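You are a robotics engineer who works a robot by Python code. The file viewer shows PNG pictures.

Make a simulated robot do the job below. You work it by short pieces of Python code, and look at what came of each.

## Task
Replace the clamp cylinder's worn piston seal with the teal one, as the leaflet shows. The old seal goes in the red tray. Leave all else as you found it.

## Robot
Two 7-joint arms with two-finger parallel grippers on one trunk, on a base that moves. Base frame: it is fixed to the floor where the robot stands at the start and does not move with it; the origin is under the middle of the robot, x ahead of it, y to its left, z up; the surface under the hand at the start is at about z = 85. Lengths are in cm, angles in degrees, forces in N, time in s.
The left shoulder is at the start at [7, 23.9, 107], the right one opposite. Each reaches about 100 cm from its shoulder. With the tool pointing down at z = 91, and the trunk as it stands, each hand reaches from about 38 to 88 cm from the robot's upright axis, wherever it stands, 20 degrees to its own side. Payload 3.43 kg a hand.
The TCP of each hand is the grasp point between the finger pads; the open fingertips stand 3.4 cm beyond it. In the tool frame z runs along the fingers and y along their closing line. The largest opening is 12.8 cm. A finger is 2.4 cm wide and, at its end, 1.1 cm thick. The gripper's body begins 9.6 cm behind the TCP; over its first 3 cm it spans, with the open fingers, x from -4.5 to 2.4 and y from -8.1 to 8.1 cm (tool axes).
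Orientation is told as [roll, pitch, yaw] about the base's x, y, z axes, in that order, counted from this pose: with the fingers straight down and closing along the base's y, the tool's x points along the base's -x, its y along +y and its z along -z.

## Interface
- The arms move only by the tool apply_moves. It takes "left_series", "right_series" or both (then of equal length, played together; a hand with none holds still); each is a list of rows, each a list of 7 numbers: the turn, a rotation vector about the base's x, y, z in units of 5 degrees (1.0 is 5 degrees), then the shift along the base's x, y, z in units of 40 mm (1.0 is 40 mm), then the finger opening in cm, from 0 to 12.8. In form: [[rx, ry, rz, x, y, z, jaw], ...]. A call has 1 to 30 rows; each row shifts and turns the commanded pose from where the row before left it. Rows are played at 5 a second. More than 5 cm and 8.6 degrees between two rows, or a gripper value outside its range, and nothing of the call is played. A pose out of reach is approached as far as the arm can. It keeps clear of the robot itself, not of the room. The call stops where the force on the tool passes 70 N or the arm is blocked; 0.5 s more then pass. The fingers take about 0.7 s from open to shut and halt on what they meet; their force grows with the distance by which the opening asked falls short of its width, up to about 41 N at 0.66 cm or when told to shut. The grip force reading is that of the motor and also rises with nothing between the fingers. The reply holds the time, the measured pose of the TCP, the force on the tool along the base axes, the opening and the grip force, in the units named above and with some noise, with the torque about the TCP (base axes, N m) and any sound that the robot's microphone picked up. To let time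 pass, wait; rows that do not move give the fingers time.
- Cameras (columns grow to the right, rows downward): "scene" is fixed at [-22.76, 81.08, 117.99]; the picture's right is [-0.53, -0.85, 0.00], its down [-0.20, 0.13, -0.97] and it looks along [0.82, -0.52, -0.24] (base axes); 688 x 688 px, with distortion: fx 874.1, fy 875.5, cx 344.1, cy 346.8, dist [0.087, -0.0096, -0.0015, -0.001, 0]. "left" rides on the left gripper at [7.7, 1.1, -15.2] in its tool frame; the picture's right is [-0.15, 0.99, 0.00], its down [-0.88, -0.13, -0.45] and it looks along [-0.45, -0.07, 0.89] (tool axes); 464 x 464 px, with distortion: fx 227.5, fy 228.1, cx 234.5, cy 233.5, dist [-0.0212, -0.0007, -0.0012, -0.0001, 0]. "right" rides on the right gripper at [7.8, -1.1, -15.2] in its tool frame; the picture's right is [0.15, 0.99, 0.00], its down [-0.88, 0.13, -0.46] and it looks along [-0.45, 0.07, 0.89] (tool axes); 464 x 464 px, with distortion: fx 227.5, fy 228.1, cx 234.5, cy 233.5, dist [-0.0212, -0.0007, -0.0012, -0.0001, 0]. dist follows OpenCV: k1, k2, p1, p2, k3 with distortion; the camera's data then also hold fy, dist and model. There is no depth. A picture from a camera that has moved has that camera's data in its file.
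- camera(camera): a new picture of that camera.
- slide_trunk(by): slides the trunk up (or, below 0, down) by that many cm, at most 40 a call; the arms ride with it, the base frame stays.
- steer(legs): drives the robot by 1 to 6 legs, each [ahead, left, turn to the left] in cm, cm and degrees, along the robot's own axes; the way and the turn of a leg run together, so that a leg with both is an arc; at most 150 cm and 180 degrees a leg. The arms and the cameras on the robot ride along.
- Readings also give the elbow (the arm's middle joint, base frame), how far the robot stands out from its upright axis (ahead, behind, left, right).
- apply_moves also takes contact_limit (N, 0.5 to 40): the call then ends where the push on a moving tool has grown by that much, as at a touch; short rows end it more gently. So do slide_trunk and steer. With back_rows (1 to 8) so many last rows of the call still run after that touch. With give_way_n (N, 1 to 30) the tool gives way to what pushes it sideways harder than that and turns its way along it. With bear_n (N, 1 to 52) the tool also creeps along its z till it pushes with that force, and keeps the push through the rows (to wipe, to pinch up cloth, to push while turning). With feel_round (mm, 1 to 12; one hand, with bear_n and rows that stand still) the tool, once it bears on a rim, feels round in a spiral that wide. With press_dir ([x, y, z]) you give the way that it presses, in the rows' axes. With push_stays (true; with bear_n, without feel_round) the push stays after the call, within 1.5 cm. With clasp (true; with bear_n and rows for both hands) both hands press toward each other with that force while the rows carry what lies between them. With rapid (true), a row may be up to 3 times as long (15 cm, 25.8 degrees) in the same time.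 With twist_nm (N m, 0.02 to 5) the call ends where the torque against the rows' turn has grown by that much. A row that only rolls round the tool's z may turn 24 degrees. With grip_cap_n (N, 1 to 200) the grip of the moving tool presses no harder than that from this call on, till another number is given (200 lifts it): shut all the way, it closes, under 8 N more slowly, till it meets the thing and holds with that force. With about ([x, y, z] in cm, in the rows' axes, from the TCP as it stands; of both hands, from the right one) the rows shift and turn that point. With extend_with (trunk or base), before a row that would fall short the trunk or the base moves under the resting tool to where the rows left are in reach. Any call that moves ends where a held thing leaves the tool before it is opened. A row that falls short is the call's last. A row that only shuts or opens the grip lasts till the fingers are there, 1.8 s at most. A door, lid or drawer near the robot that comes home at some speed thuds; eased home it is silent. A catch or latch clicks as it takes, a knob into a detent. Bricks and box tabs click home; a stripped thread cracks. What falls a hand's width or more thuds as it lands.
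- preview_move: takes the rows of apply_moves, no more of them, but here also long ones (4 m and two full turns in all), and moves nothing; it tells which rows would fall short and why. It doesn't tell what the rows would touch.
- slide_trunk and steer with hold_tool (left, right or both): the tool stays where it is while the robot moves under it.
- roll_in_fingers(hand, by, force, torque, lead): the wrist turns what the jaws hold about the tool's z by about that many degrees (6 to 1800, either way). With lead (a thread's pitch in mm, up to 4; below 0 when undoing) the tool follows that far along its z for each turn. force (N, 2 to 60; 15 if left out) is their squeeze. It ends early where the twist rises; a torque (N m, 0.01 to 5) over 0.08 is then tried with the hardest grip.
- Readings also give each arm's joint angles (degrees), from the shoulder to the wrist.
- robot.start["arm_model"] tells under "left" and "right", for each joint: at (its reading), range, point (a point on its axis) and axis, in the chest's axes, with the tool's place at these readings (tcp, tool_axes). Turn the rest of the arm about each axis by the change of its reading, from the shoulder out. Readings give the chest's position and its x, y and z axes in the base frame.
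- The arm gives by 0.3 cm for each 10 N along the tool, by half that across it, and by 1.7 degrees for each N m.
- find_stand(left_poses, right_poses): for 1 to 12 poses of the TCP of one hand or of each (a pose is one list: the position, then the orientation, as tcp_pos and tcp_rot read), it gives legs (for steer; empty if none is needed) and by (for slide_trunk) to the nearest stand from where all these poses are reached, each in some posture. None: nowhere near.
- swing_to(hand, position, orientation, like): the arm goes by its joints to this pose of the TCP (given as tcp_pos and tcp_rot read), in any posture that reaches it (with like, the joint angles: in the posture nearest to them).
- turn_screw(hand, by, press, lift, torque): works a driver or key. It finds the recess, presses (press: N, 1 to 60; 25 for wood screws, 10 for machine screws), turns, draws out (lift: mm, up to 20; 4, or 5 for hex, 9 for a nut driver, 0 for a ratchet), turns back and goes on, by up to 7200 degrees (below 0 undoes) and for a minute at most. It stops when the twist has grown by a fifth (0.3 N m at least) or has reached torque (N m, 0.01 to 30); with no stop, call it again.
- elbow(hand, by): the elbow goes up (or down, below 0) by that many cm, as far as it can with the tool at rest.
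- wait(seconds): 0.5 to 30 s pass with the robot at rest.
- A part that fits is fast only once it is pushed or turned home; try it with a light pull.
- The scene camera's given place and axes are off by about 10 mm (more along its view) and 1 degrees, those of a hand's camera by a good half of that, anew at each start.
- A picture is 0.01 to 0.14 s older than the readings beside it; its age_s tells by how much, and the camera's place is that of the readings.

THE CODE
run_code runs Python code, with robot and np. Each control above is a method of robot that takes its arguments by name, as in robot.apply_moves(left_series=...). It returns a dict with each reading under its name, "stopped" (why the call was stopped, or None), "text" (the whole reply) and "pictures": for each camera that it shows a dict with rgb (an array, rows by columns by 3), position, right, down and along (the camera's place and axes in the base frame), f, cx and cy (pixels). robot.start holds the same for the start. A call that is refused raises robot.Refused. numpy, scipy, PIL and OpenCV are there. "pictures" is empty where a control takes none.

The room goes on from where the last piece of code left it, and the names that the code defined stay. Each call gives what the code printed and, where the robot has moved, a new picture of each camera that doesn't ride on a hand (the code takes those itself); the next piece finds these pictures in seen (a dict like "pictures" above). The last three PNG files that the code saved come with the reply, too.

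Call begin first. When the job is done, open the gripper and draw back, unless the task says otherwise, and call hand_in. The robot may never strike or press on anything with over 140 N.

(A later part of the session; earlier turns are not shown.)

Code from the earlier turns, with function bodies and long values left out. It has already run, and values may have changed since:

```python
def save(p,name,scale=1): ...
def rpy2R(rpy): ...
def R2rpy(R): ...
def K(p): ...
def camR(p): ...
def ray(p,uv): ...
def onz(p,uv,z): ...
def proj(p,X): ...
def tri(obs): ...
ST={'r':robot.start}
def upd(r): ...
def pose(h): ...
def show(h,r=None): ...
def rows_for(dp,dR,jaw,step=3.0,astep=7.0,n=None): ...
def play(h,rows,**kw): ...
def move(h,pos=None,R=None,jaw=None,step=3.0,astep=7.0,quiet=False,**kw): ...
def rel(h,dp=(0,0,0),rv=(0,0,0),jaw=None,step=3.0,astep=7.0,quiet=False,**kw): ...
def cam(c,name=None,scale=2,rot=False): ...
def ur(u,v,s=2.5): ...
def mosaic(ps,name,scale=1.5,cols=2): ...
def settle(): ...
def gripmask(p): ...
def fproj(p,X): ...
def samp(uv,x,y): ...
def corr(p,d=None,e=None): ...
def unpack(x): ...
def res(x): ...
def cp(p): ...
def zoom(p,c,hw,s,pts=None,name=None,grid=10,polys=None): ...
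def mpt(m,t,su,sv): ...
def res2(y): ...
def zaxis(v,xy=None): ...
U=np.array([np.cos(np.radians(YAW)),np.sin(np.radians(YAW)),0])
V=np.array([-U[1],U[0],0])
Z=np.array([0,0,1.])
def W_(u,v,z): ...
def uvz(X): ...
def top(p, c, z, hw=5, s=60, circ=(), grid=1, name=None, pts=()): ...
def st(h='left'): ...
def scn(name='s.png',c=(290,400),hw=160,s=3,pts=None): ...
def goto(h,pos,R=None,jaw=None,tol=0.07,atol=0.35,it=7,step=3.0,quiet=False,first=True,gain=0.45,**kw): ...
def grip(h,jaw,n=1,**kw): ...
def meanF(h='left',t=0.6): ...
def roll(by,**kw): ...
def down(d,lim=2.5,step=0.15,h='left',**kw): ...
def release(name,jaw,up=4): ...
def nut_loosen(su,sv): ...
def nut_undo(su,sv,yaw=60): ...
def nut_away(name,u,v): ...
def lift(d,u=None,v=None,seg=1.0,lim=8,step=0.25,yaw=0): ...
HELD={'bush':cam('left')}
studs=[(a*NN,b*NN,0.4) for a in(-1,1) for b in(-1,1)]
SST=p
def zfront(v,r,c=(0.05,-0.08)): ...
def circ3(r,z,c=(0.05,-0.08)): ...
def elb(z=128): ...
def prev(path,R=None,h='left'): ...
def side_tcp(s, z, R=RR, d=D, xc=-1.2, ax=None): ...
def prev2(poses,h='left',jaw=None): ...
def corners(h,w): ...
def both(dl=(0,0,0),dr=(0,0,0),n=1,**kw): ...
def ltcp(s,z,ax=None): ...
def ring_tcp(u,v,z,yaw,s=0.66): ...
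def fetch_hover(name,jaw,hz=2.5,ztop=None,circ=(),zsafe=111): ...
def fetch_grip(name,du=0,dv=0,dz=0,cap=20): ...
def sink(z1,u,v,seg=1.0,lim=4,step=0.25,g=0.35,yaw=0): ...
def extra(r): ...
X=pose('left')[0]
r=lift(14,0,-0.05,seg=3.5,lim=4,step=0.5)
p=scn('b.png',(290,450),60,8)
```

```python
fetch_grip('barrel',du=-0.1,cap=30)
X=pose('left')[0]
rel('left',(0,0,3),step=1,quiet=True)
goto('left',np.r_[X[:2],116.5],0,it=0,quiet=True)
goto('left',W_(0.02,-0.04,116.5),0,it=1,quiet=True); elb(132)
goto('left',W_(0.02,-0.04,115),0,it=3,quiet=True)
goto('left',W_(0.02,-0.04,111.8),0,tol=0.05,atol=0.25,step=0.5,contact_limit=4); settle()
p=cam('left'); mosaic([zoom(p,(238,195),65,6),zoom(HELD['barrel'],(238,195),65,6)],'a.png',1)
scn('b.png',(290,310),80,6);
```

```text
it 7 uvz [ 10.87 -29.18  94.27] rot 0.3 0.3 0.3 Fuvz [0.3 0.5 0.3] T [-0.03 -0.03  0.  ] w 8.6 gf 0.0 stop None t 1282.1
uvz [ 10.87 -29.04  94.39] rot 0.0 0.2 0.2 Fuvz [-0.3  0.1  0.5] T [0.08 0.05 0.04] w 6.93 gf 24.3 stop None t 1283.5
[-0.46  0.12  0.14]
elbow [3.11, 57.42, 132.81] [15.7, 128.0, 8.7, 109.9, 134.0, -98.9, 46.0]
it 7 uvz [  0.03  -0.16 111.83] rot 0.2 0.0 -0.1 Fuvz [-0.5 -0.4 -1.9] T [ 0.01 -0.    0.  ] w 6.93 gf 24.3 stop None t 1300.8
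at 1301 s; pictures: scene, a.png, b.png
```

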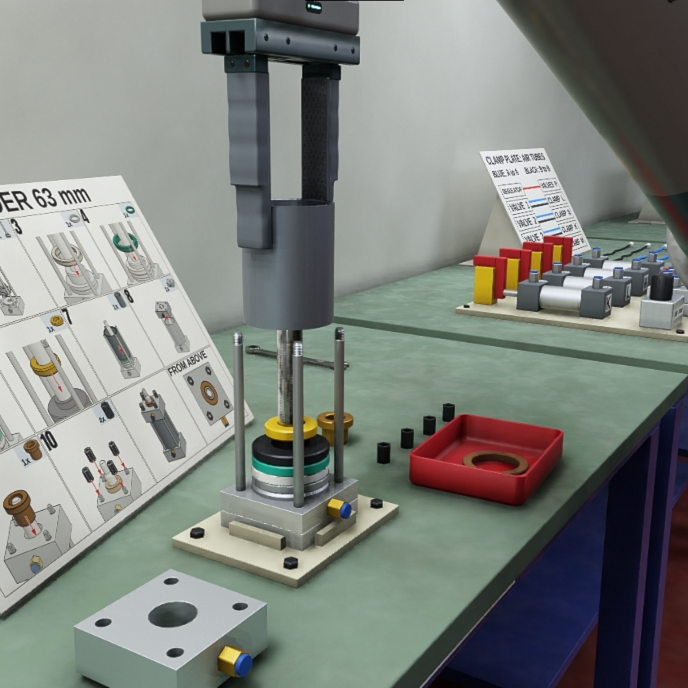

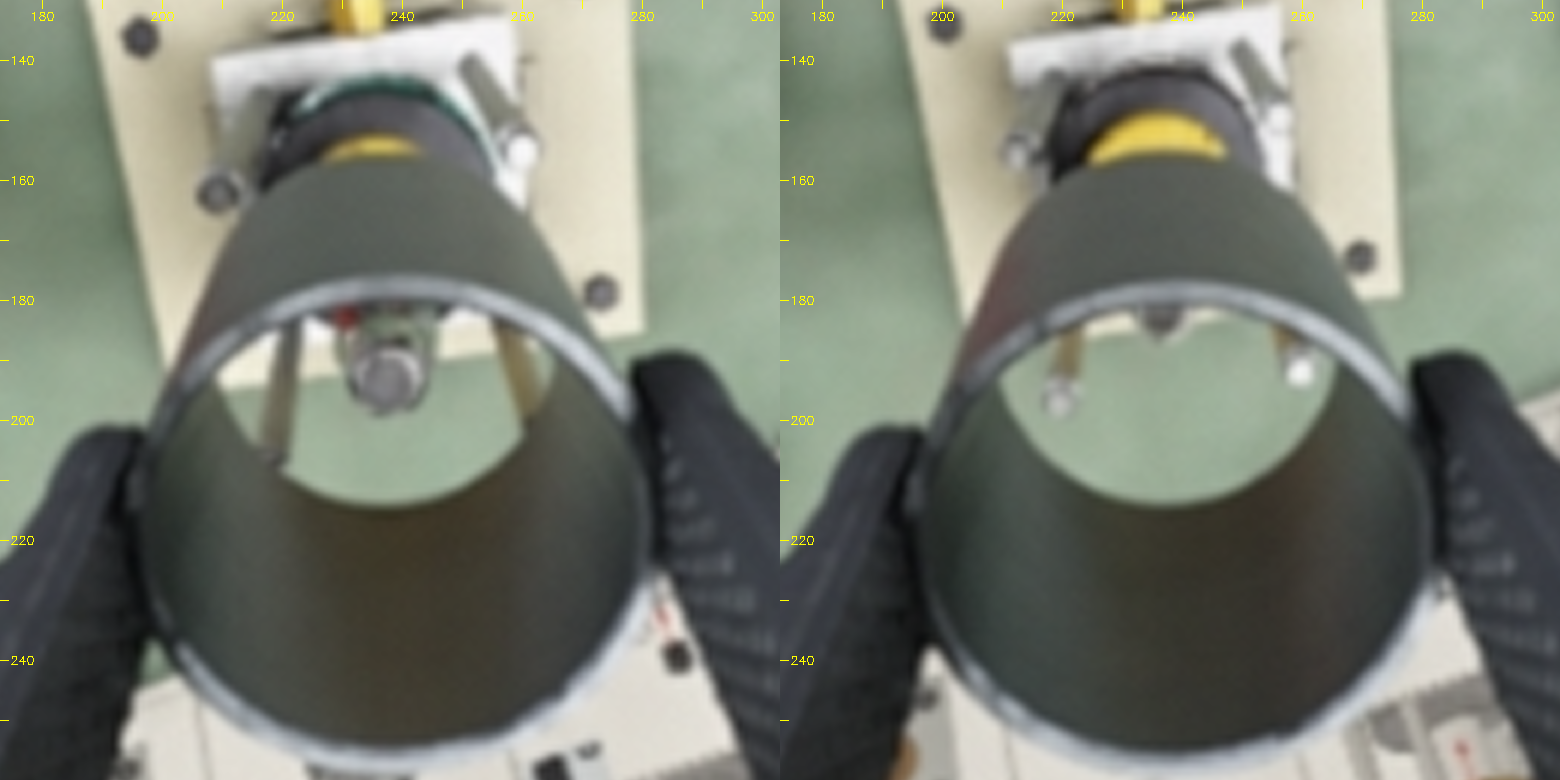

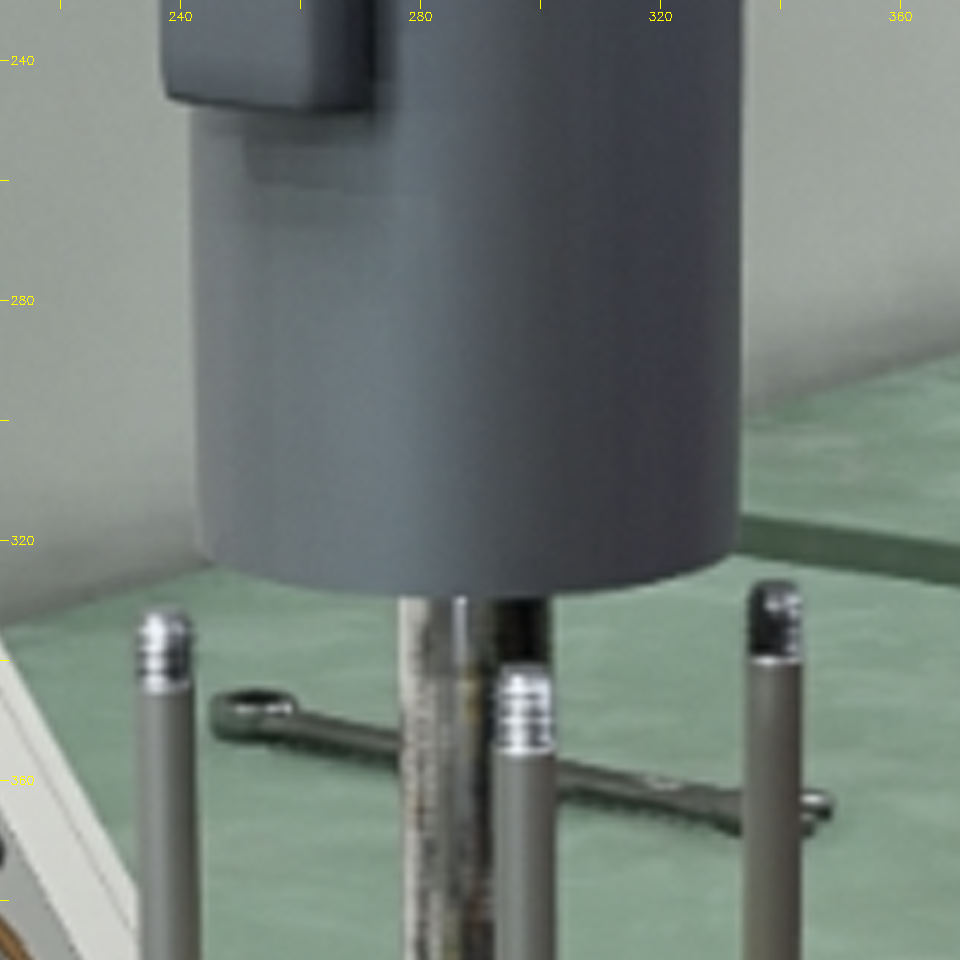

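```python
r=sink(110,0.04,-0.08,seg=0.6,lim=4)
if not r['stopped']: r=sink(102.5,0.04,-0.08,seg=1.25,lim=5)
scn('b.png',(290,430),90,5.5);
```

```text
uvz [ -0.12  -0.12 111.33] rot 0.2 0.0 -0.1 Fuvz [ 0.2 -0.8 -2. ] T [-0.01 -0.03  0.02] w 6.93 gf 24.1 stop None t 1302.4
uvz [  0.12   0.   110.69] rot 0.0 0.1 0.4 Fuvz [-1.4  1.2 -1.2] T [0.06 0.07 0.03] w 6.93 gf 24.0 stop None t 1303.9
uvz [  0.11  -0.07 110.1 ] rot -0.1 0.0 0.4 Fuvz [ 0.6  1.4 -0.5] T [ 0.08 -0.   -0.03] w 6.93 gf 23.6 stop None t 1304.8
left pos [34.79, 47.83, 110.08] rot [-0.2, -0.3, 24.9] F [-0.5, -0.3, -0.3] T [-0.02, -0.05, 0.01] w 6.93 gf 24.8 stop stopped in row 3 (left hand): the force on the tool changed by as much as was asked; the commanded pose now lies on the row's line, as far along as the tool got t 1305.9
STOP at [  0.06  -0.06 110.08]
at 1306 s; pictures: scene, b.png
```

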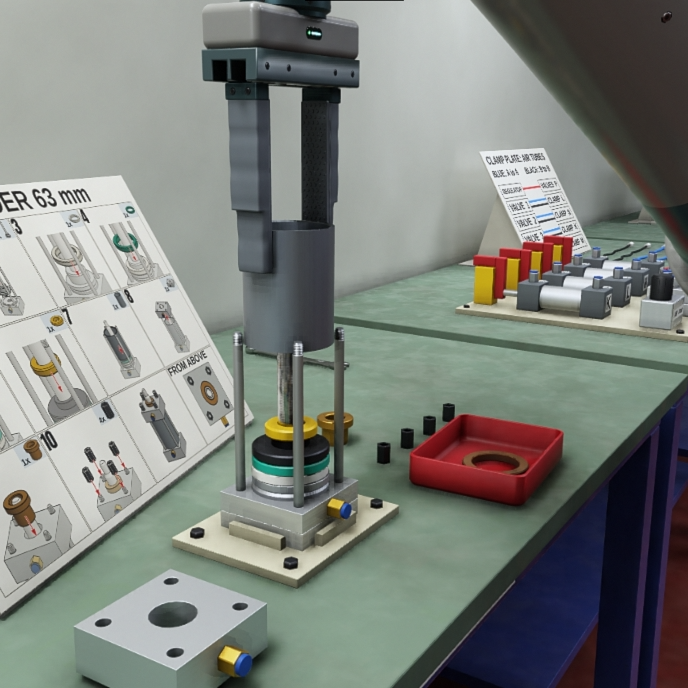

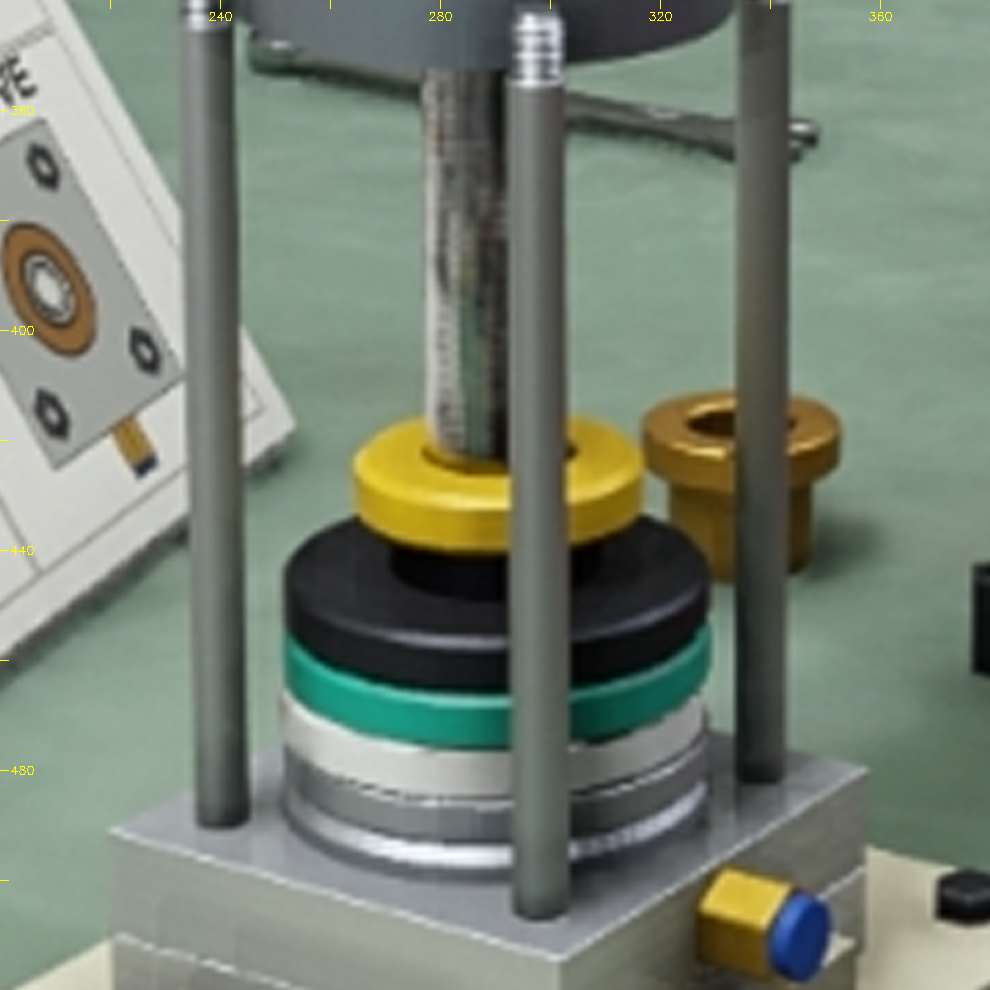

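```python
rel('left',0.3*Z+0.1*V,quiet=True);st()
goto('left',W_(0.02,0.0,110.35),0,first=False,tol=0.04,atol=0.25,it=4)
r=sink(109,0.02,0.0,seg=0.6,lim=4)
if not r['stopped']: r=sink(102.5,0.02,-0.02,seg=1.25,lim=5)
scn('b.png',(290,400),110,4.5);
```

```text
uvz [  0.12  -0.01 110.36] rot -0.2 -0.2 0.3 Fuvz [-0.2  0.1 -1.2] T [-0.   -0.01 -0.01] w 6.93 gf 23.8 stop None t 1306.5
it 4 uvz [  0.11   0.05 110.38] rot -0.2 0.1 0.2 Fuvz [ 0.1 -0.5 -2.4] T [ 0.01 -0.04  0.03] w 6.93 gf 24.0 stop None t 1308.4
uvz [ -0.     0.12 109.77] rot -0.2 0.1 0.3 Fuvz [ 0.2  0.5 -1.1] T [ 0.03 -0.01  0.02] w 6.93 gf 24.3 stop None t 1309.4
uvz [  0.12  -0.01 109.28] rot -0.2 0.0 0.3 Fuvz [-0.3 -0.5 -1.8] T [ 0.    0.03 -0.01] w 6.93 gf 24.2 stop None t 1310.3
uvz [ -0.02  -0.04 108.94] rot 0.3 0.0 -0.0 Fuvz [-0.3  0.8 -1.6] T [-0.02 -0.02 -0.03] w 6.93 gf 24.0 stop None t 1311.1
uvz [ -0.04   0.06 107.64] rot 0.4 -0.1 -0.0 Fuvz [-0.1 -0.5 -1.2] T [-0.    0.01  0.  ] w 6.93 gf 23.7 stop None t 1312.7
uvz [  0.13  -0.05 106.38] rot 0.3 0.1 -0.0 Fuvz [ 0.3 -0.3 -1.5] T [-0.01 -0.   -0.04] w 6.93 gf 24.0 stop None t 1314.3
uvz [  0.03   0.03 105.17] rot -0.1 -0.1 -0.0 Fuvz [-0.5 -0.8 -1. ] T [-0.02  0.02  0.02] w 6.93 gf 25.1 stop None t 1316.0
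uvz [  0.05   0.01 103.84] rot -0.1 -0.1 -0.0 Fuvz [-0.2  0.5 -1.9] T [-0.    0.04  0.  ] w 6.93 gf 24.1 stop None t 1317.7
uvz [  0.05  -0.26 102.61] rot -0.1 -0.1 -0.0 Fuvz [-0.3  0.1 -1.5] T [-0.05  0.04  0.01] w 6.93 gf 24.2 stop None t 1319.5
at 1320 s; pictures: scene, b.png
```

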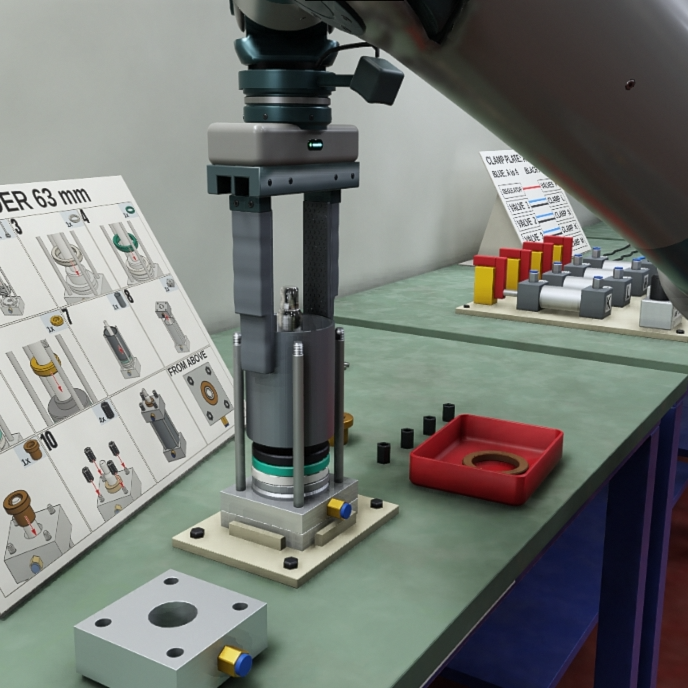

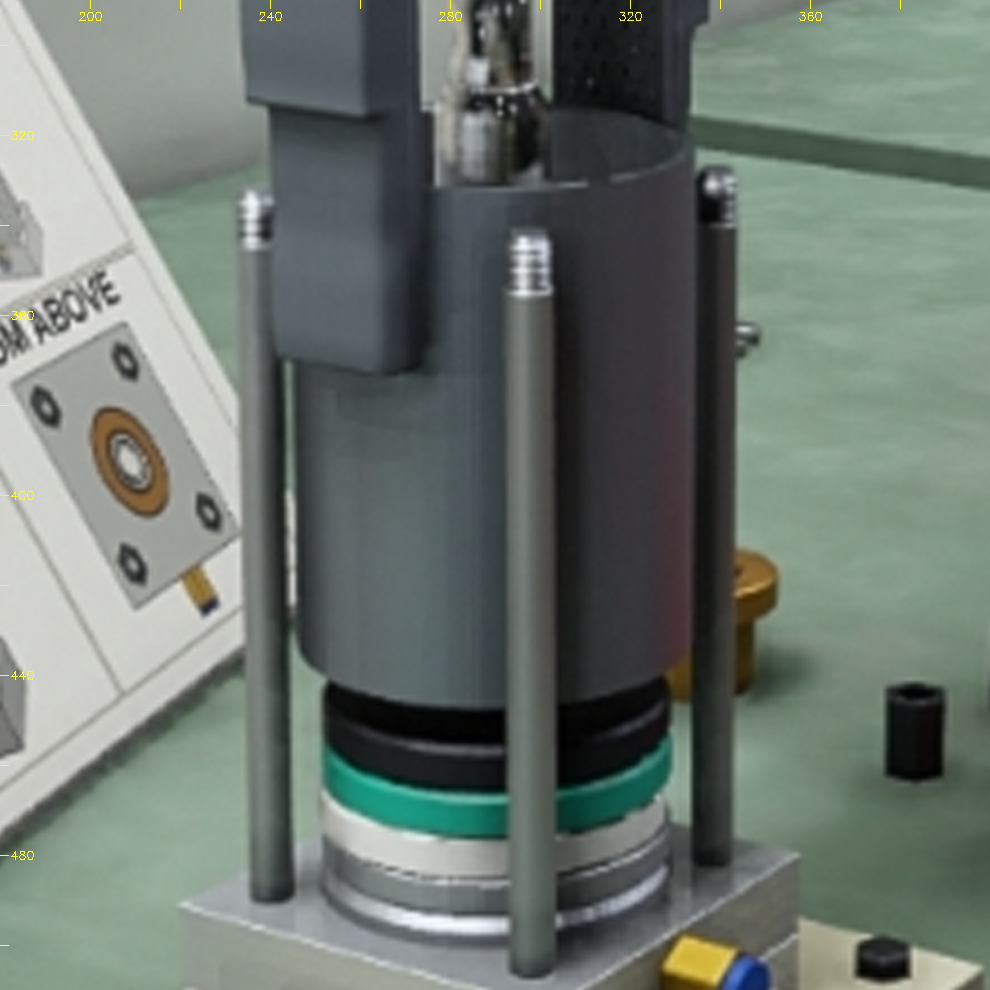

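```python
goto('left',W_(0.02,-0.05,102.4),0,first=False,tol=0.04,atol=0.25,it=4)
r=sink(97.8,0.02,-0.05,seg=0.5,lim=5,step=0.17)
print(meanF()); st()
scn('b.png',(290,450),70,7);
```

```text
it 4 uvz [ -0.09   0.05 102.45] rot 0.0 0.1 -0.2 Fuvz [-0.4 -0.1 -1.5] T [-0.    0.01  0.02] w 6.93 gf 24.1 stop None t 1321.5
uvz [  0.05  -0.08 101.88] rot 0.0 0.0 -0.0 Fuvz [ 0.2 -0.6 -2.5] T [ 0.03 -0.03  0.  ] w 6.93 gf 24.8 stop None t 1322.6
uvz [  0.07  -0.01 101.39] rot -0.1 0.1 0.3 Fuvz [ 0.2 -0.1 -0.6] T [-0.02 -0.01  0.01] w 6.93 gf 24.4 stop None t 1323.6
uvz [  0.01  -0.17 100.83] rot -0.1 0.0 0.3 Fuvz [-0.3  0.8 -0.7] T [ 0.12  0.07 -0.01] w 6.93 gf 23.7 stop None t 1324.8
uvz [  0.14  -0.15 100.37] rot 0.0 0.2 -0.1 Fuvz [-1.2 -0.4 -1.9] T [0.05 0.09 0.  ] w 6.93 gf 24.1 stop None t 1325.8
uvz [-0.03 -0.05 99.85] rot 0.0 0.0 -0.0 Fuvz [ 0.7  0.7 -2.3] T [ 0.02 -0.04  0.01] w 6.93 gf 23.7 stop None t 1327.0
uvz [ 0.01 -0.09 99.33] rot -0.1 0.1 -0.1 Fuvz [ 0.7 -0.7 -2.6] T [-0.   -0.01  0.03] w 6.93 gf 23.7 stop None t 1328.0
uvz [ 0.07 -0.04 99.  ] rot -0.1 0.1 -0.1 Fuvz [-0.1 -0.7 -2. ] T [-0.08  0.    0.02] w 6.93 gf 24.4 stop None t 1328.9
uvz [ 0.03 -0.05 98.4 ] rot 0.2 -0.2 0.5 Fuvz [-0.5 -0.4 -1.3] T [ 0.01  0.   -0.01] w 6.93 gf 24.2 stop None t 1330.0
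left pos [34.85, 47.68, 98.0] rot [0.1, -0.2, 25.1] F [0.1, -0.3, 0.5] T [-0.03, -0.03, -0.02] w 6.93 gf 24.1 stop stopped in row 3 (left hand): the force on the tool changed by as much as was asked; the commanded pose now lies on the row's line, as far along as the tool got t 1331.2
STOP at [ 0.05 -0.22 98.  ]
[ 0.17 -0.58  0.21]
uvz [ 0.04 -0.22 98.  ] rot 0.1 -0.2 0.5 Fuvz [-0.2 -0.9  0.6] T [-0.03 -0.01 -0.02] w 6.93 gf 23.6 stop None t 1331.8
at 1332 s; pictures: scene, b.png
```

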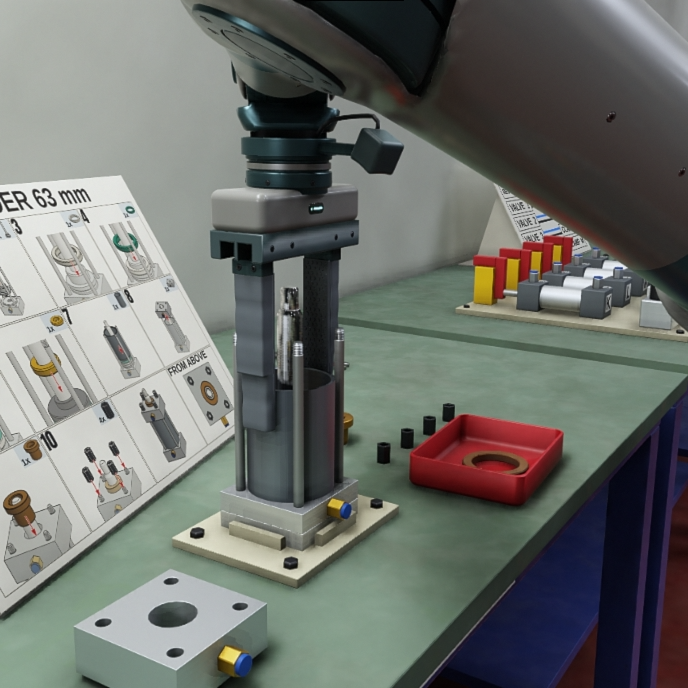

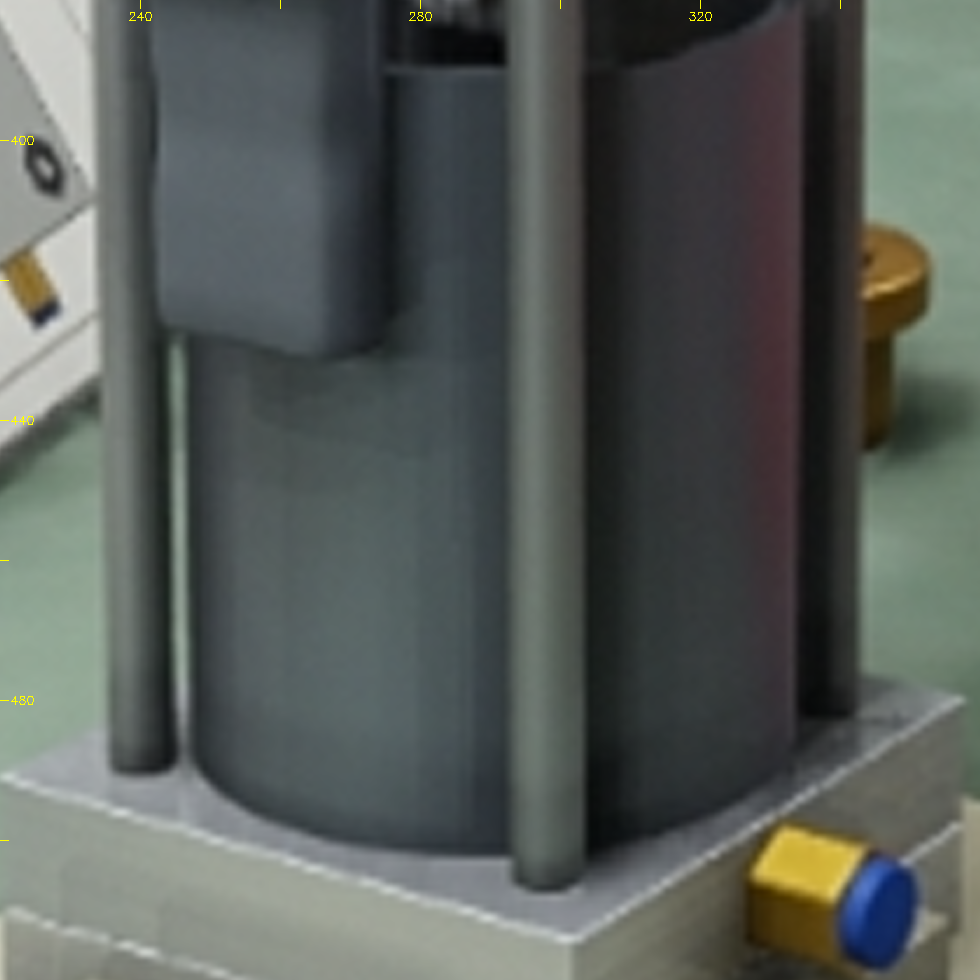

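```python
rel('left',0.1*V,quiet=True);st()
for i in range(5):
    r=rel('left',(0,0,-0.12),quiet=True); print(uvz(r['left_tcp_pos']),r['left_contact_force'],extra(r))
    if r['stopped'] or r['left_contact_force'][2]>9: break
rel('left',(0,0,0.1*(i+1)),quiet=True);st()
grip('left',8.6,2)
r=lift(13,0,-0.1,seg=3.3,lim=4,step=0.5)
goto('left',W_(7.7,-1.1,111),0,jaw=12.8,it=0,quiet=True); settle()
PT6=cam('left')
mosaic([top(PT6,(0,0),97.8,5,70,[(0,0,3.5),(0,0,3.15)]),top(PT6,(0,0),101.8,5,70,studs)],'b.png',1)
fetch_hover('head',9.8,4.0,88.4,(1.45,));
```

```text
uvz [-0.06  0.06 98.21] rot 0.1 -0.2 0.5 Fuvz [ 1.7 -0.2 -0.4] T [0.02 0.04 0.  ] w 6.93 gf 24.3 stop None t 1332.4
[-0.05  0.04 98.21] [-0.3, 1.2, 1.5] []
[-0.05  0.05 98.2 ] [0.5, 1.0, 4.9] []
[-0.05  0.05 98.2 ] [1.1, 0.8, 7.6] []
[-0.02  0.03 98.19] [0.0, 1.8, 8.2] []
[-0.01  0.05 98.18] [0.0, 1.9, 11.0] []
uvz [-0.01  0.05 98.18] rot 0.1 0.0 0.5 Fuvz [ 1.1 -0.6  1.4] T [-0.01  0.06  0.01] w 6.93 gf 23.9 stop None t 1335.3
uvz [-0.04  0.08 98.2 ] rot 0.1 0.1 0.5 Fuvz [-0.5  0.3 -0.6] T [-0.    0.02  0.02] w 8.58 gf 0.0 stop None t 1336.1
uvz [  0.09  -0.16 101.47] rot 0.1 0.1 0.5 Fuvz [1.1 0.6 0.2] T [-0.04 -0.01 -0.01] w 8.58 gf 0.0 stop None t 1338.0
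uvz [ -0.07  -0.09 104.73] rot 0.1 0.1 0.5 Fuvz [-0.7 -0.1  0.5] T [0.02 0.   0.01] w 8.58 gf 0.0 stop None t 1339.9
uvz [ -0.05   0.1  108.08] rot 0.1 0.1 0.5 Fuvz [0.5 0.6 0.4] T [-0.02  0.02  0.02] w 8.58 gf 0.1 stop None t 1341.8
uvz [ -0.09  -0.11 110.98] rot 0.2 0.0 0.5 Fuvz [-0.3  0.5  0.1] T [-0.02  0.01 -0.03] w 8.58 gf 0.0 stop None t 1343.7
uvz [  0.07  -0.2  111.27] rot 0.1 0.0 0.5 Fuvz [0.4 0.1 0.5] T [-0.03 -0.01  0.  ] w 8.58 gf 0.1 stop None t 1344.3
it 3 uvz [-4.85 18.96 93.22] rot 0.0 -0.3 0.3 Fuvz [-0.4  0.8 -0.1] T [ 0.01 -0.    0.04] w 9.8 gf 0.0 stop None t 1351.6
at 1352 s; pictures: scene, b.png, a.png
```

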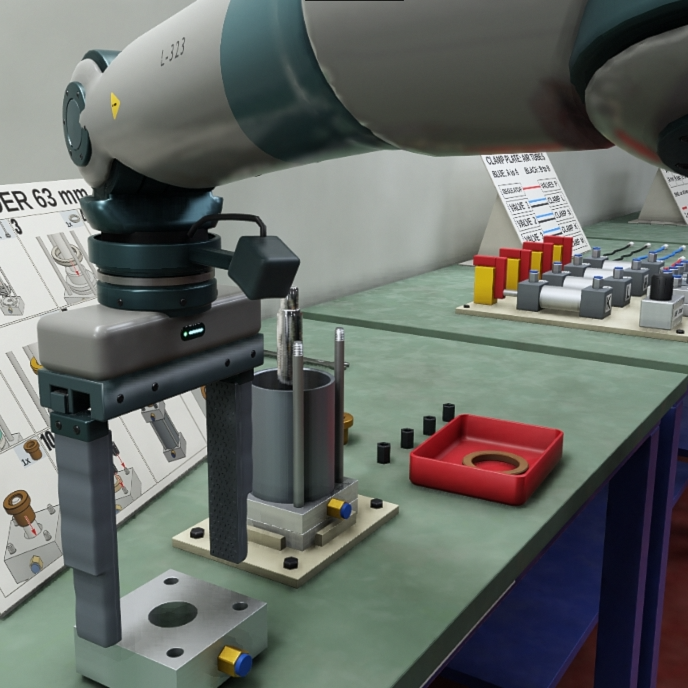

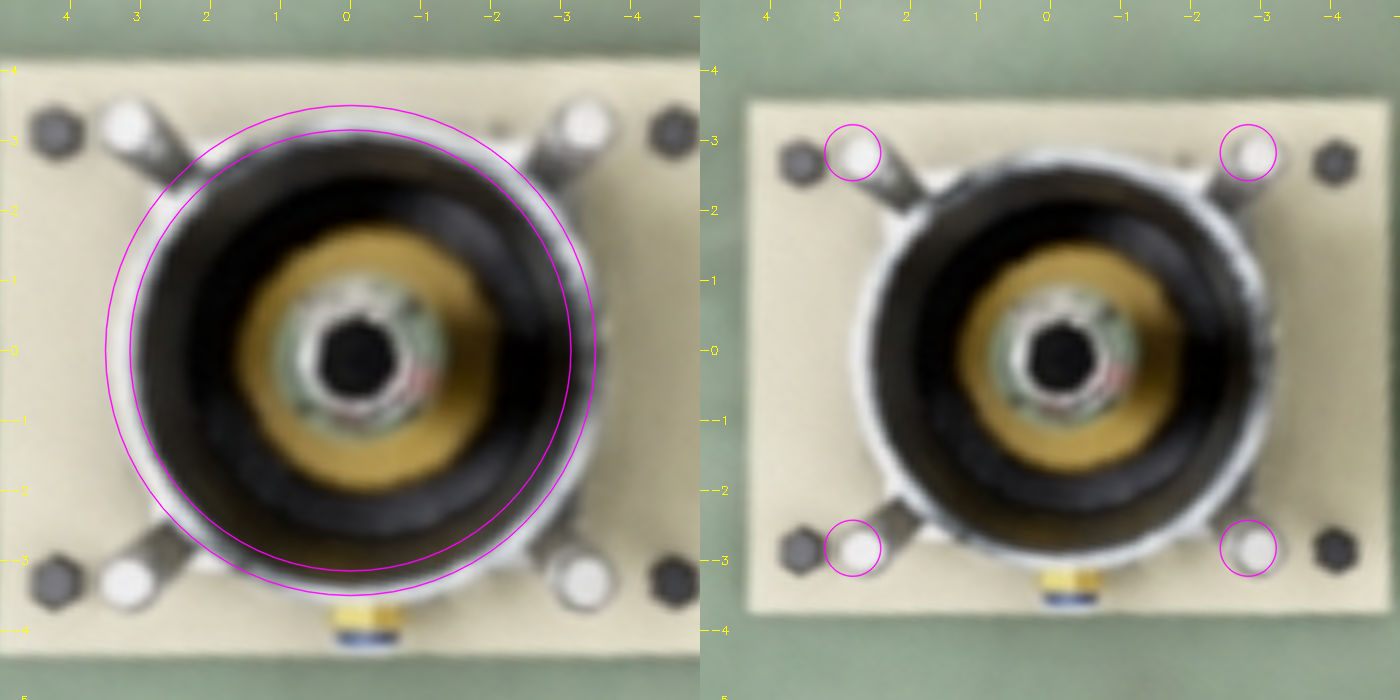

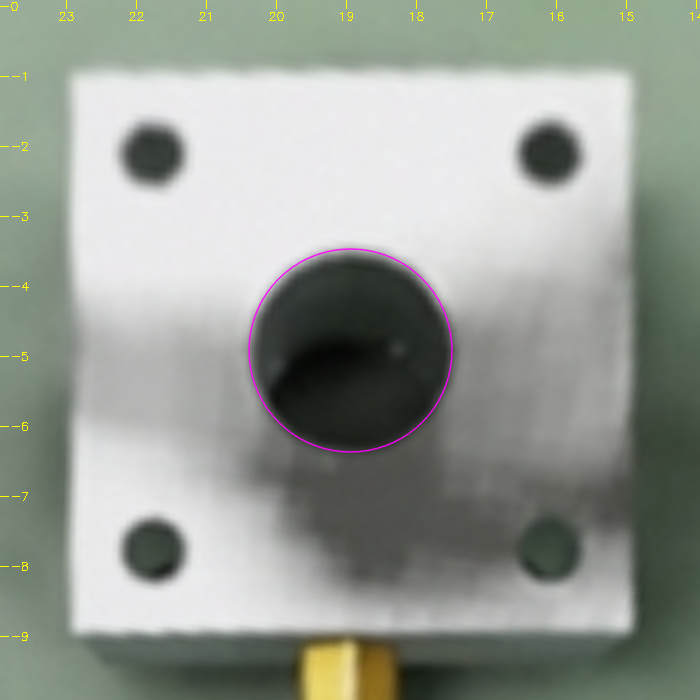

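```python
fetch_grip('head',du=-0.03,cap=200)
X=pose('left')[0]
rel('left',(0,0,3),step=1,quiet=True)
goto('left',np.r_[X[:2],111.5],0,it=0,quiet=True)
goto('left',W_(-0.03,-0.08,111.5),0,it=1,quiet=True); elb(132)
goto('left',W_(-0.03,-0.08,110),0,it=4,quiet=True)
goto('left',W_(-0.03,-0.08,106.3),0,tol=0.05,atol=0.25,step=0.5,contact_limit=4); settle()
p=cam('left'); zt=pose('left')[0][2]-101.6+100.77
mosaic([zoom(p,(238,210),70,5),zoom(HELD['head'],(238,210),70,5),top(p,(0,0),zt,5,70,[(a-0.04,b-0.09,0.46) for a,b,_ in studs])],'a.png',1,3)
scn('b.png',(290,310),80,6);
```

```text
it 7 uvz [-4.91 19.03 89.26] rot 0.2 0.0 0.3 Fuvz [0.2 0.  0.2] T [-0.01  0.03 -0.01] w 9.8 gf 0.1 stop None t 1358.7
uvz [-4.96 18.87 89.34] rot 0.0 0.0 0.1 Fuvz [-1.3  0.9  0.7] T [ 0.06 -0.06  0.04] w 7.95 gf 40.9 stop None t 1359.7
[-0.7   0.76 -0.05]
it 6 uvz [ -0.06  -0.09 106.24] rot -0.1 0.0 0.1 Fuvz [ 0.3 -0.7 -4.6] T [ 0.01 -0.03  0.02] w 7.95 gf 41.2 stop None t 1373.9
at 1374 s; pictures: scene, b.png
```

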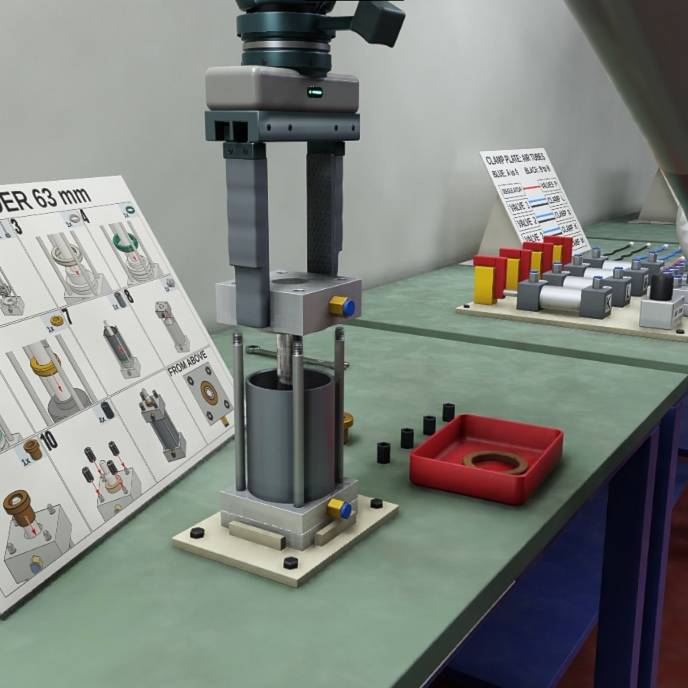

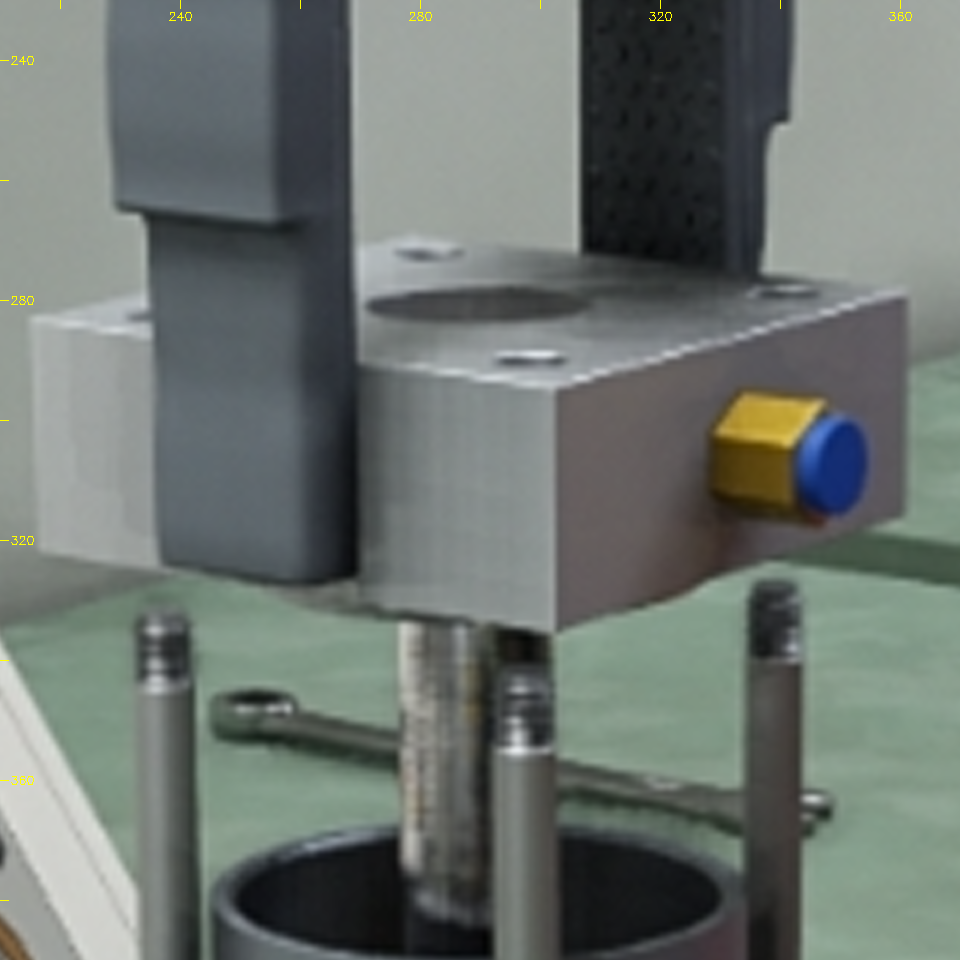

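```python
top(p,(0,0),zt,5,70,[(a-0.04,b-0.09,0.46) for a,b,_ in studs],name='c.png')
r=sink(101.3,0.0,-0.06,seg=0.5,lim=5,step=0.17)
print(meanF()); st()
scn('b.png',(290,350),80,6);
```

```text
uvz [ -0.07   0.22 105.75] rot -0.1 0.0 0.1 Fuvz [ 0.   0.1 -4.9] T [-0.03  0.01 -0.01] w 7.95 gf 41.1 stop None t 1375.5
uvz [ -0.02  -0.09 105.22] rot 0.0 0.0 0.1 Fuvz [ 1.   0.1 -4.4] T [ 0.01 -0.05  0.03] w 7.95 gf 41.1 stop None t 1376.9
uvz [  0.    -0.18 104.91] rot 0.0 0.0 0.1 Fuvz [ 0.2  0.5 -4.1] T [ 0.04 -0.02  0.05] w 7.95 gf 41.2 stop None t 1378.0
uvz [ -0.07  -0.15 104.57] rot 0.0 -0.1 0.1 Fuvz [ 0.7 -1.  -0.8] T [0.07 0.   0.05] w 7.95 gf 41.1 stop None t 1378.8
left pos [34.71, 47.68, 104.57] rot [0.1, 0.0, 24.6] F [1.2, -1.5, -2.9] T [0.02, -0.04, -0.02] w 7.95 gf 40.4 stop stopped in row 3 (left hand): the force on the tool changed by as much as was asked; the commanded pose now lies on the row's line, as far along as the tool got t 1379.9
STOP at [ -0.08  -0.16 104.57]
[-0.42 -0.26 -2.53]
uvz [ -0.06  -0.17 104.57] rot 0.1 0.0 -0.0 Fuvz [-0.7  0.4 -3.6] T [-0.   -0.03 -0.02] w 7.95 gf 41.3 stop None t 1380.5
at 1381 s; pictures: scene, c.png, b.png
```

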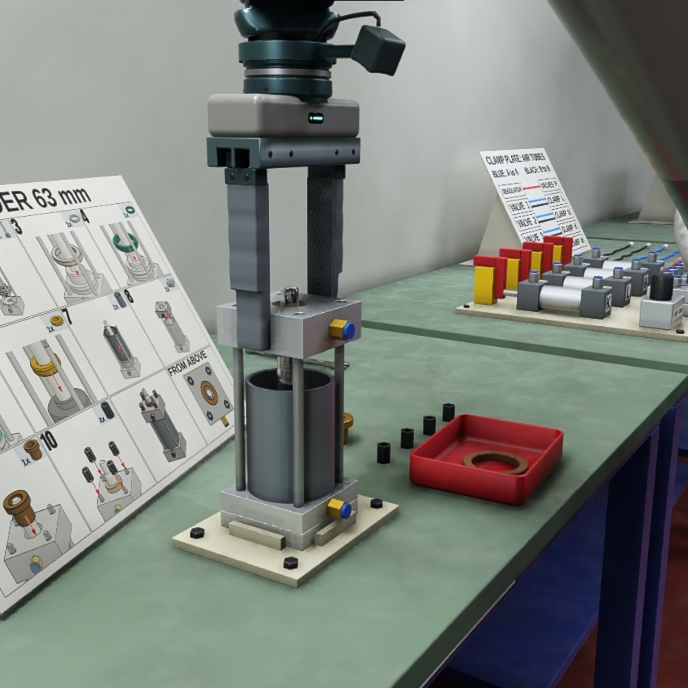

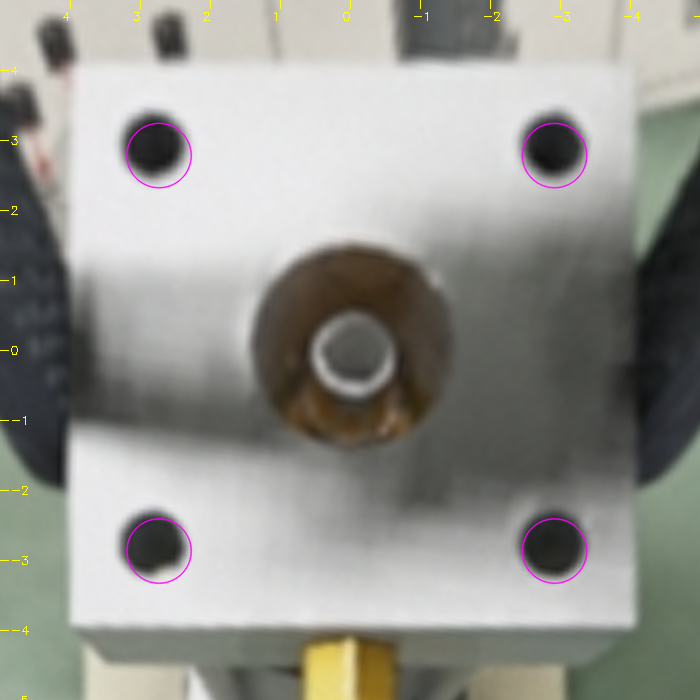

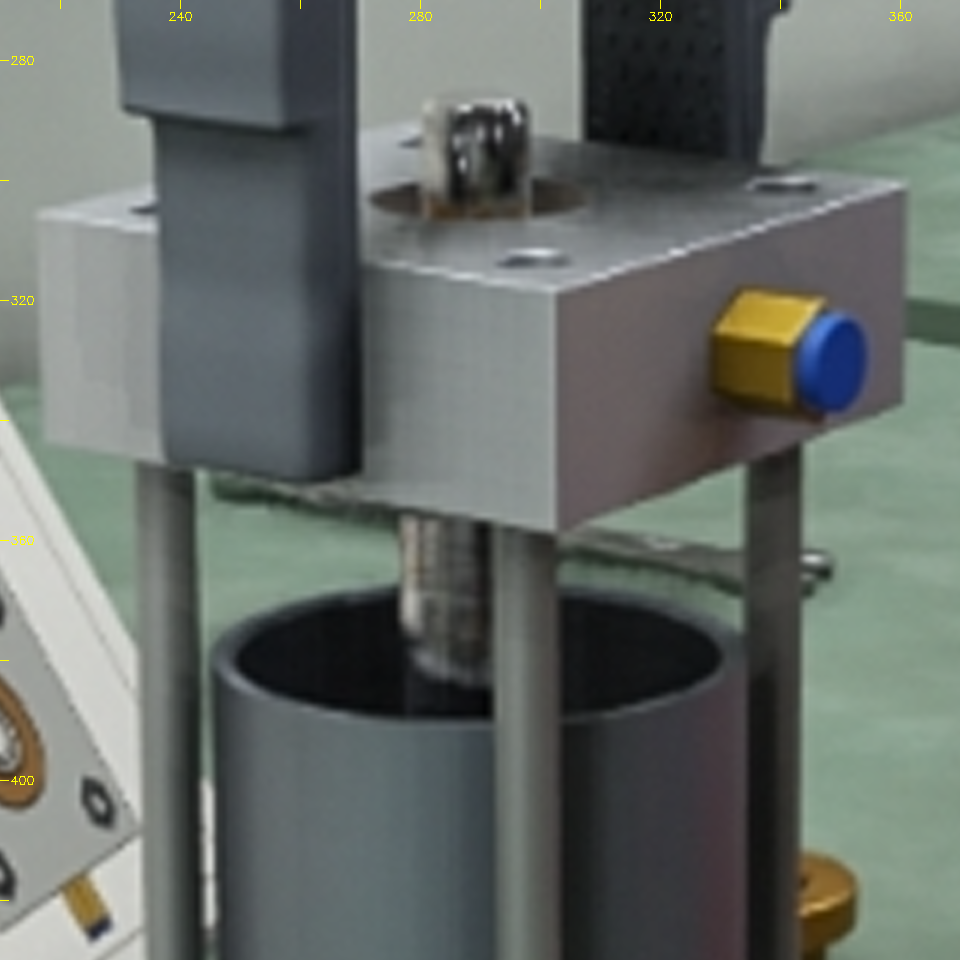

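```python
rel('left',0.3*Z+0.1*V,quiet=True);st()
goto('left',W_(-0.06,-0.04,104.85),0,first=False,tol=0.04,atol=0.25,it=5)
r=sink(101.3,-0.06,-0.04,seg=0.5,lim=5,step=0.17)
print(meanF()); st()
scn('b.png',(290,350),80,6);
```

```text
uvz [  0.06  -0.01 104.77] rot 0.1 0.1 -0.0 Fuvz [ 1.2 -0.3 -5.3] T [-0.02  0.01 -0.02] w 7.95 gf 41.2 stop None t 1381.3
it 5 uvz [  0.    -0.01 104.79] rot 0.1 0.0 0.1 Fuvz [ 3.7  0.1 -5.7] T [ 0.03 -0.15  0.08] w 7.95 gf 41.7 stop None t 1383.1
uvz [ -0.14  -0.19 104.51] rot 0.1 -0.2 0.1 Fuvz [ 4.   0.4 -1.9] T [-0.05 -0.08  0.01] w 7.95 gf 41.0 stop None t 1384.3
left pos [34.69, 47.64, 104.5] rot [0.1, -0.1, 24.7] F [3.2, 2.2, -3.0] T [0.06, -0.07, 0.02] w 7.95 gf 41.0 stop stopped in row 3 (left hand): the force on the tool changed by as much as was asked; the commanded pose now lies on the row's line, as far along as the tool got t 1385.3
STOP at [ -0.11  -0.19 104.5 ]
[ 3.45  0.67 -3.86]
uvz [ -0.12  -0.18 104.51] rot 0.1 -0.1 0.1 Fuvz [ 3.4  1.  -3.9] T [ 0.01 -0.12  0.04] w 7.95 gf 40.9 stop None t 1385.9
at 1386 s; pictures: scene, b.png
```

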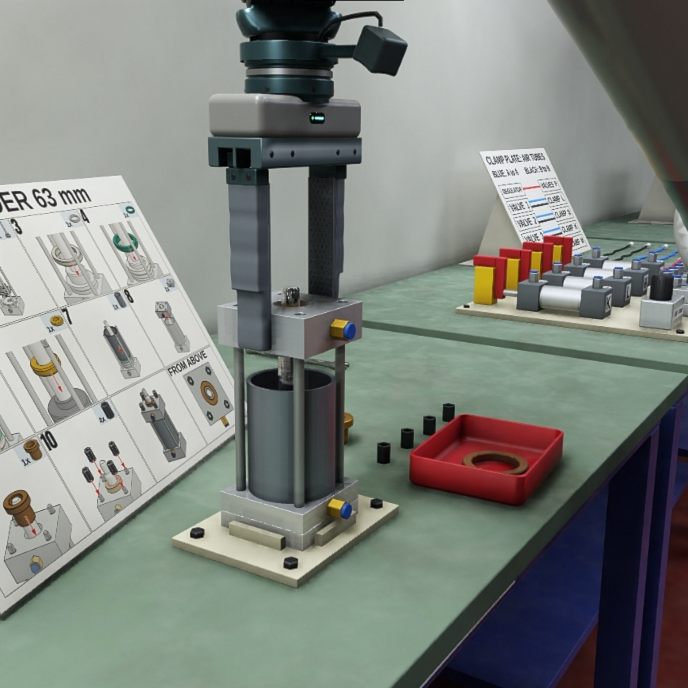

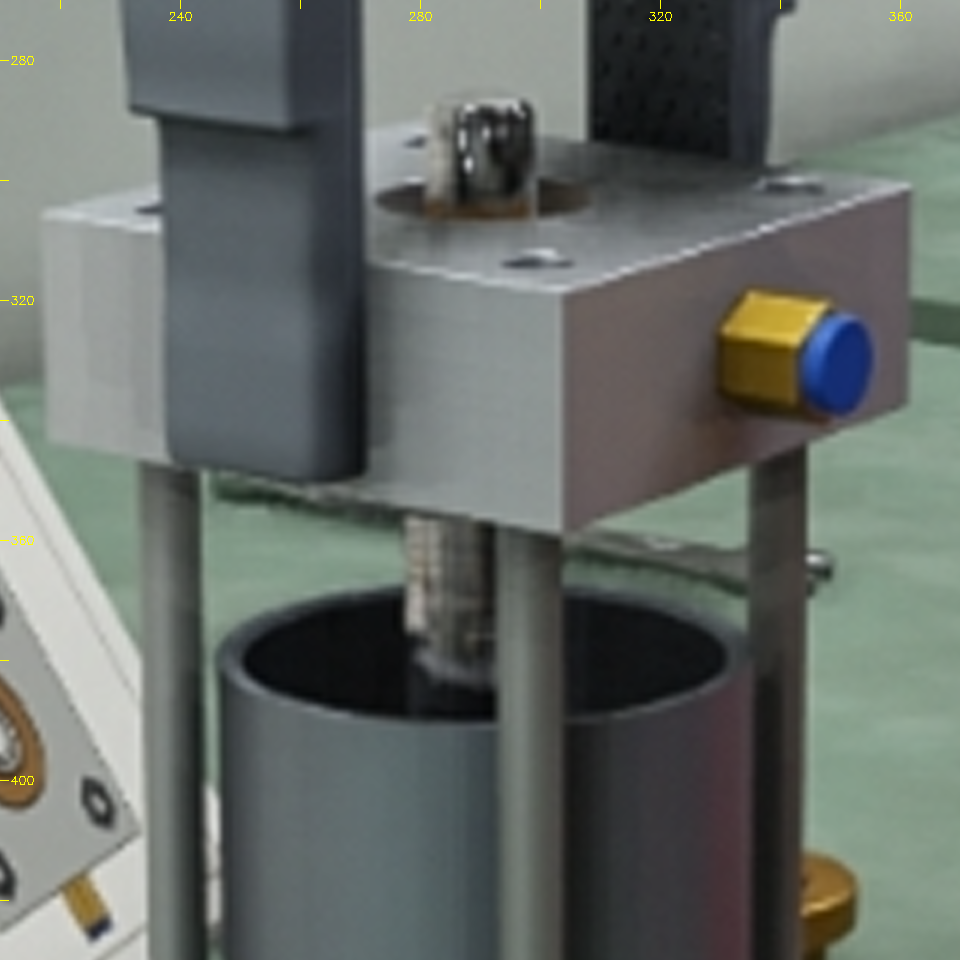

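```python
rel('left',0.3*Z+0.15*U+0.05*V,quiet=True);print(meanF(),uvz(pose('left')[0]))
for i in range(4):
    p=uvz(pose('left')[0]); F=meanF()
    if p[0]>0.08: break
    rel('left',0.05*U,quiet=True); print(meanF(),uvz(pose('left')[0]))
for i in range(6):
    r=rel('left',-0.15*Z,quiet=True); F=meanF(); print(F,uvz(pose('left')[0]),r['left_torque'])
    if F[2]>0: break
```

```text
[-0.41  0.47 -4.63] [  0.    -0.13 104.78]
[-0.12  0.86 -4.99] [  0.02  -0.13 104.77]
[-0.14  0.01 -4.61] [  0.01  -0.05 104.67]
[-0.1  -0.15 -4.75] [  0.01  -0.04 104.67]
[ 0.01 -0.42 -4.63] [  0.01  -0.04 104.67]
[-0.09 -0.11 -4.61] [  0.11  -0.09 104.56] [-0.02, -0.01, 0.02]
[ 0.18 -0.03 -3.41] [  0.15  -0.05 104.59] [0.02, -0.03, -0.01]
[ 0.49 -0.69 -0.86] [  0.15  -0.05 104.59] [-0.01, 0.01, 0.01]
[ 1.24 -0.03  2.01] [  0.15  -0.05 104.59] [0.02, -0.02, 0.03]
at 1398 s; pictures: scene
```

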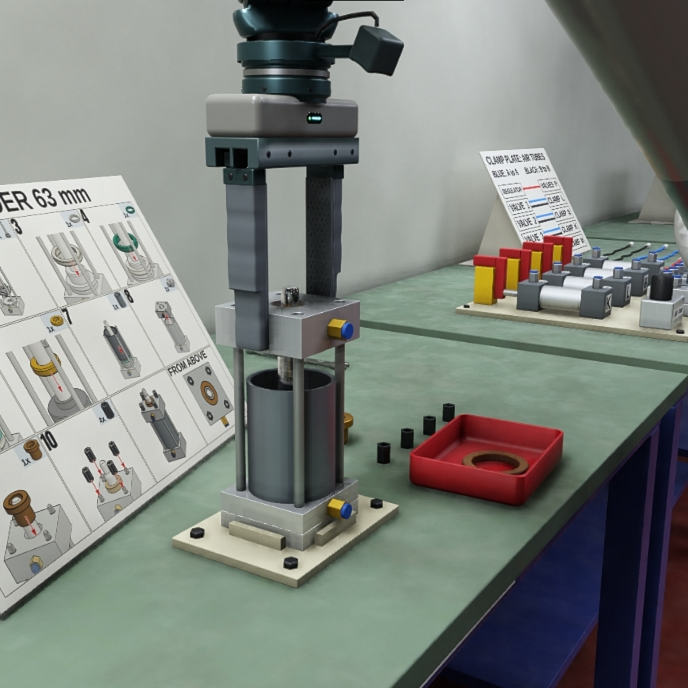

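```python
rel('left',0.3*Z-0.1*U,quiet=True);print(meanF(),uvz(pose('left')[0]))
r=upd(robot.apply_moves(left_series=[[0,0,0,0,0,0,0]]*10,bear_n=6,feel_round=1.5)); st(); print(extra(r))
scn('b.png',(290,350),80,6);
```

```text
[ 0.09  0.21 -4.94] [ -0.06  -0.01 104.48]
uvz [ -0.02   0.06 101.53] rot 0.1 0.0 -1.0 Fuvz [-2.1  0.6  1. ] T [ 0.04 -0.04  0.15] w 7.95 gf 41.1 stop None t 1419.1
[]
at 1419 s; pictures: scene, b.png
```

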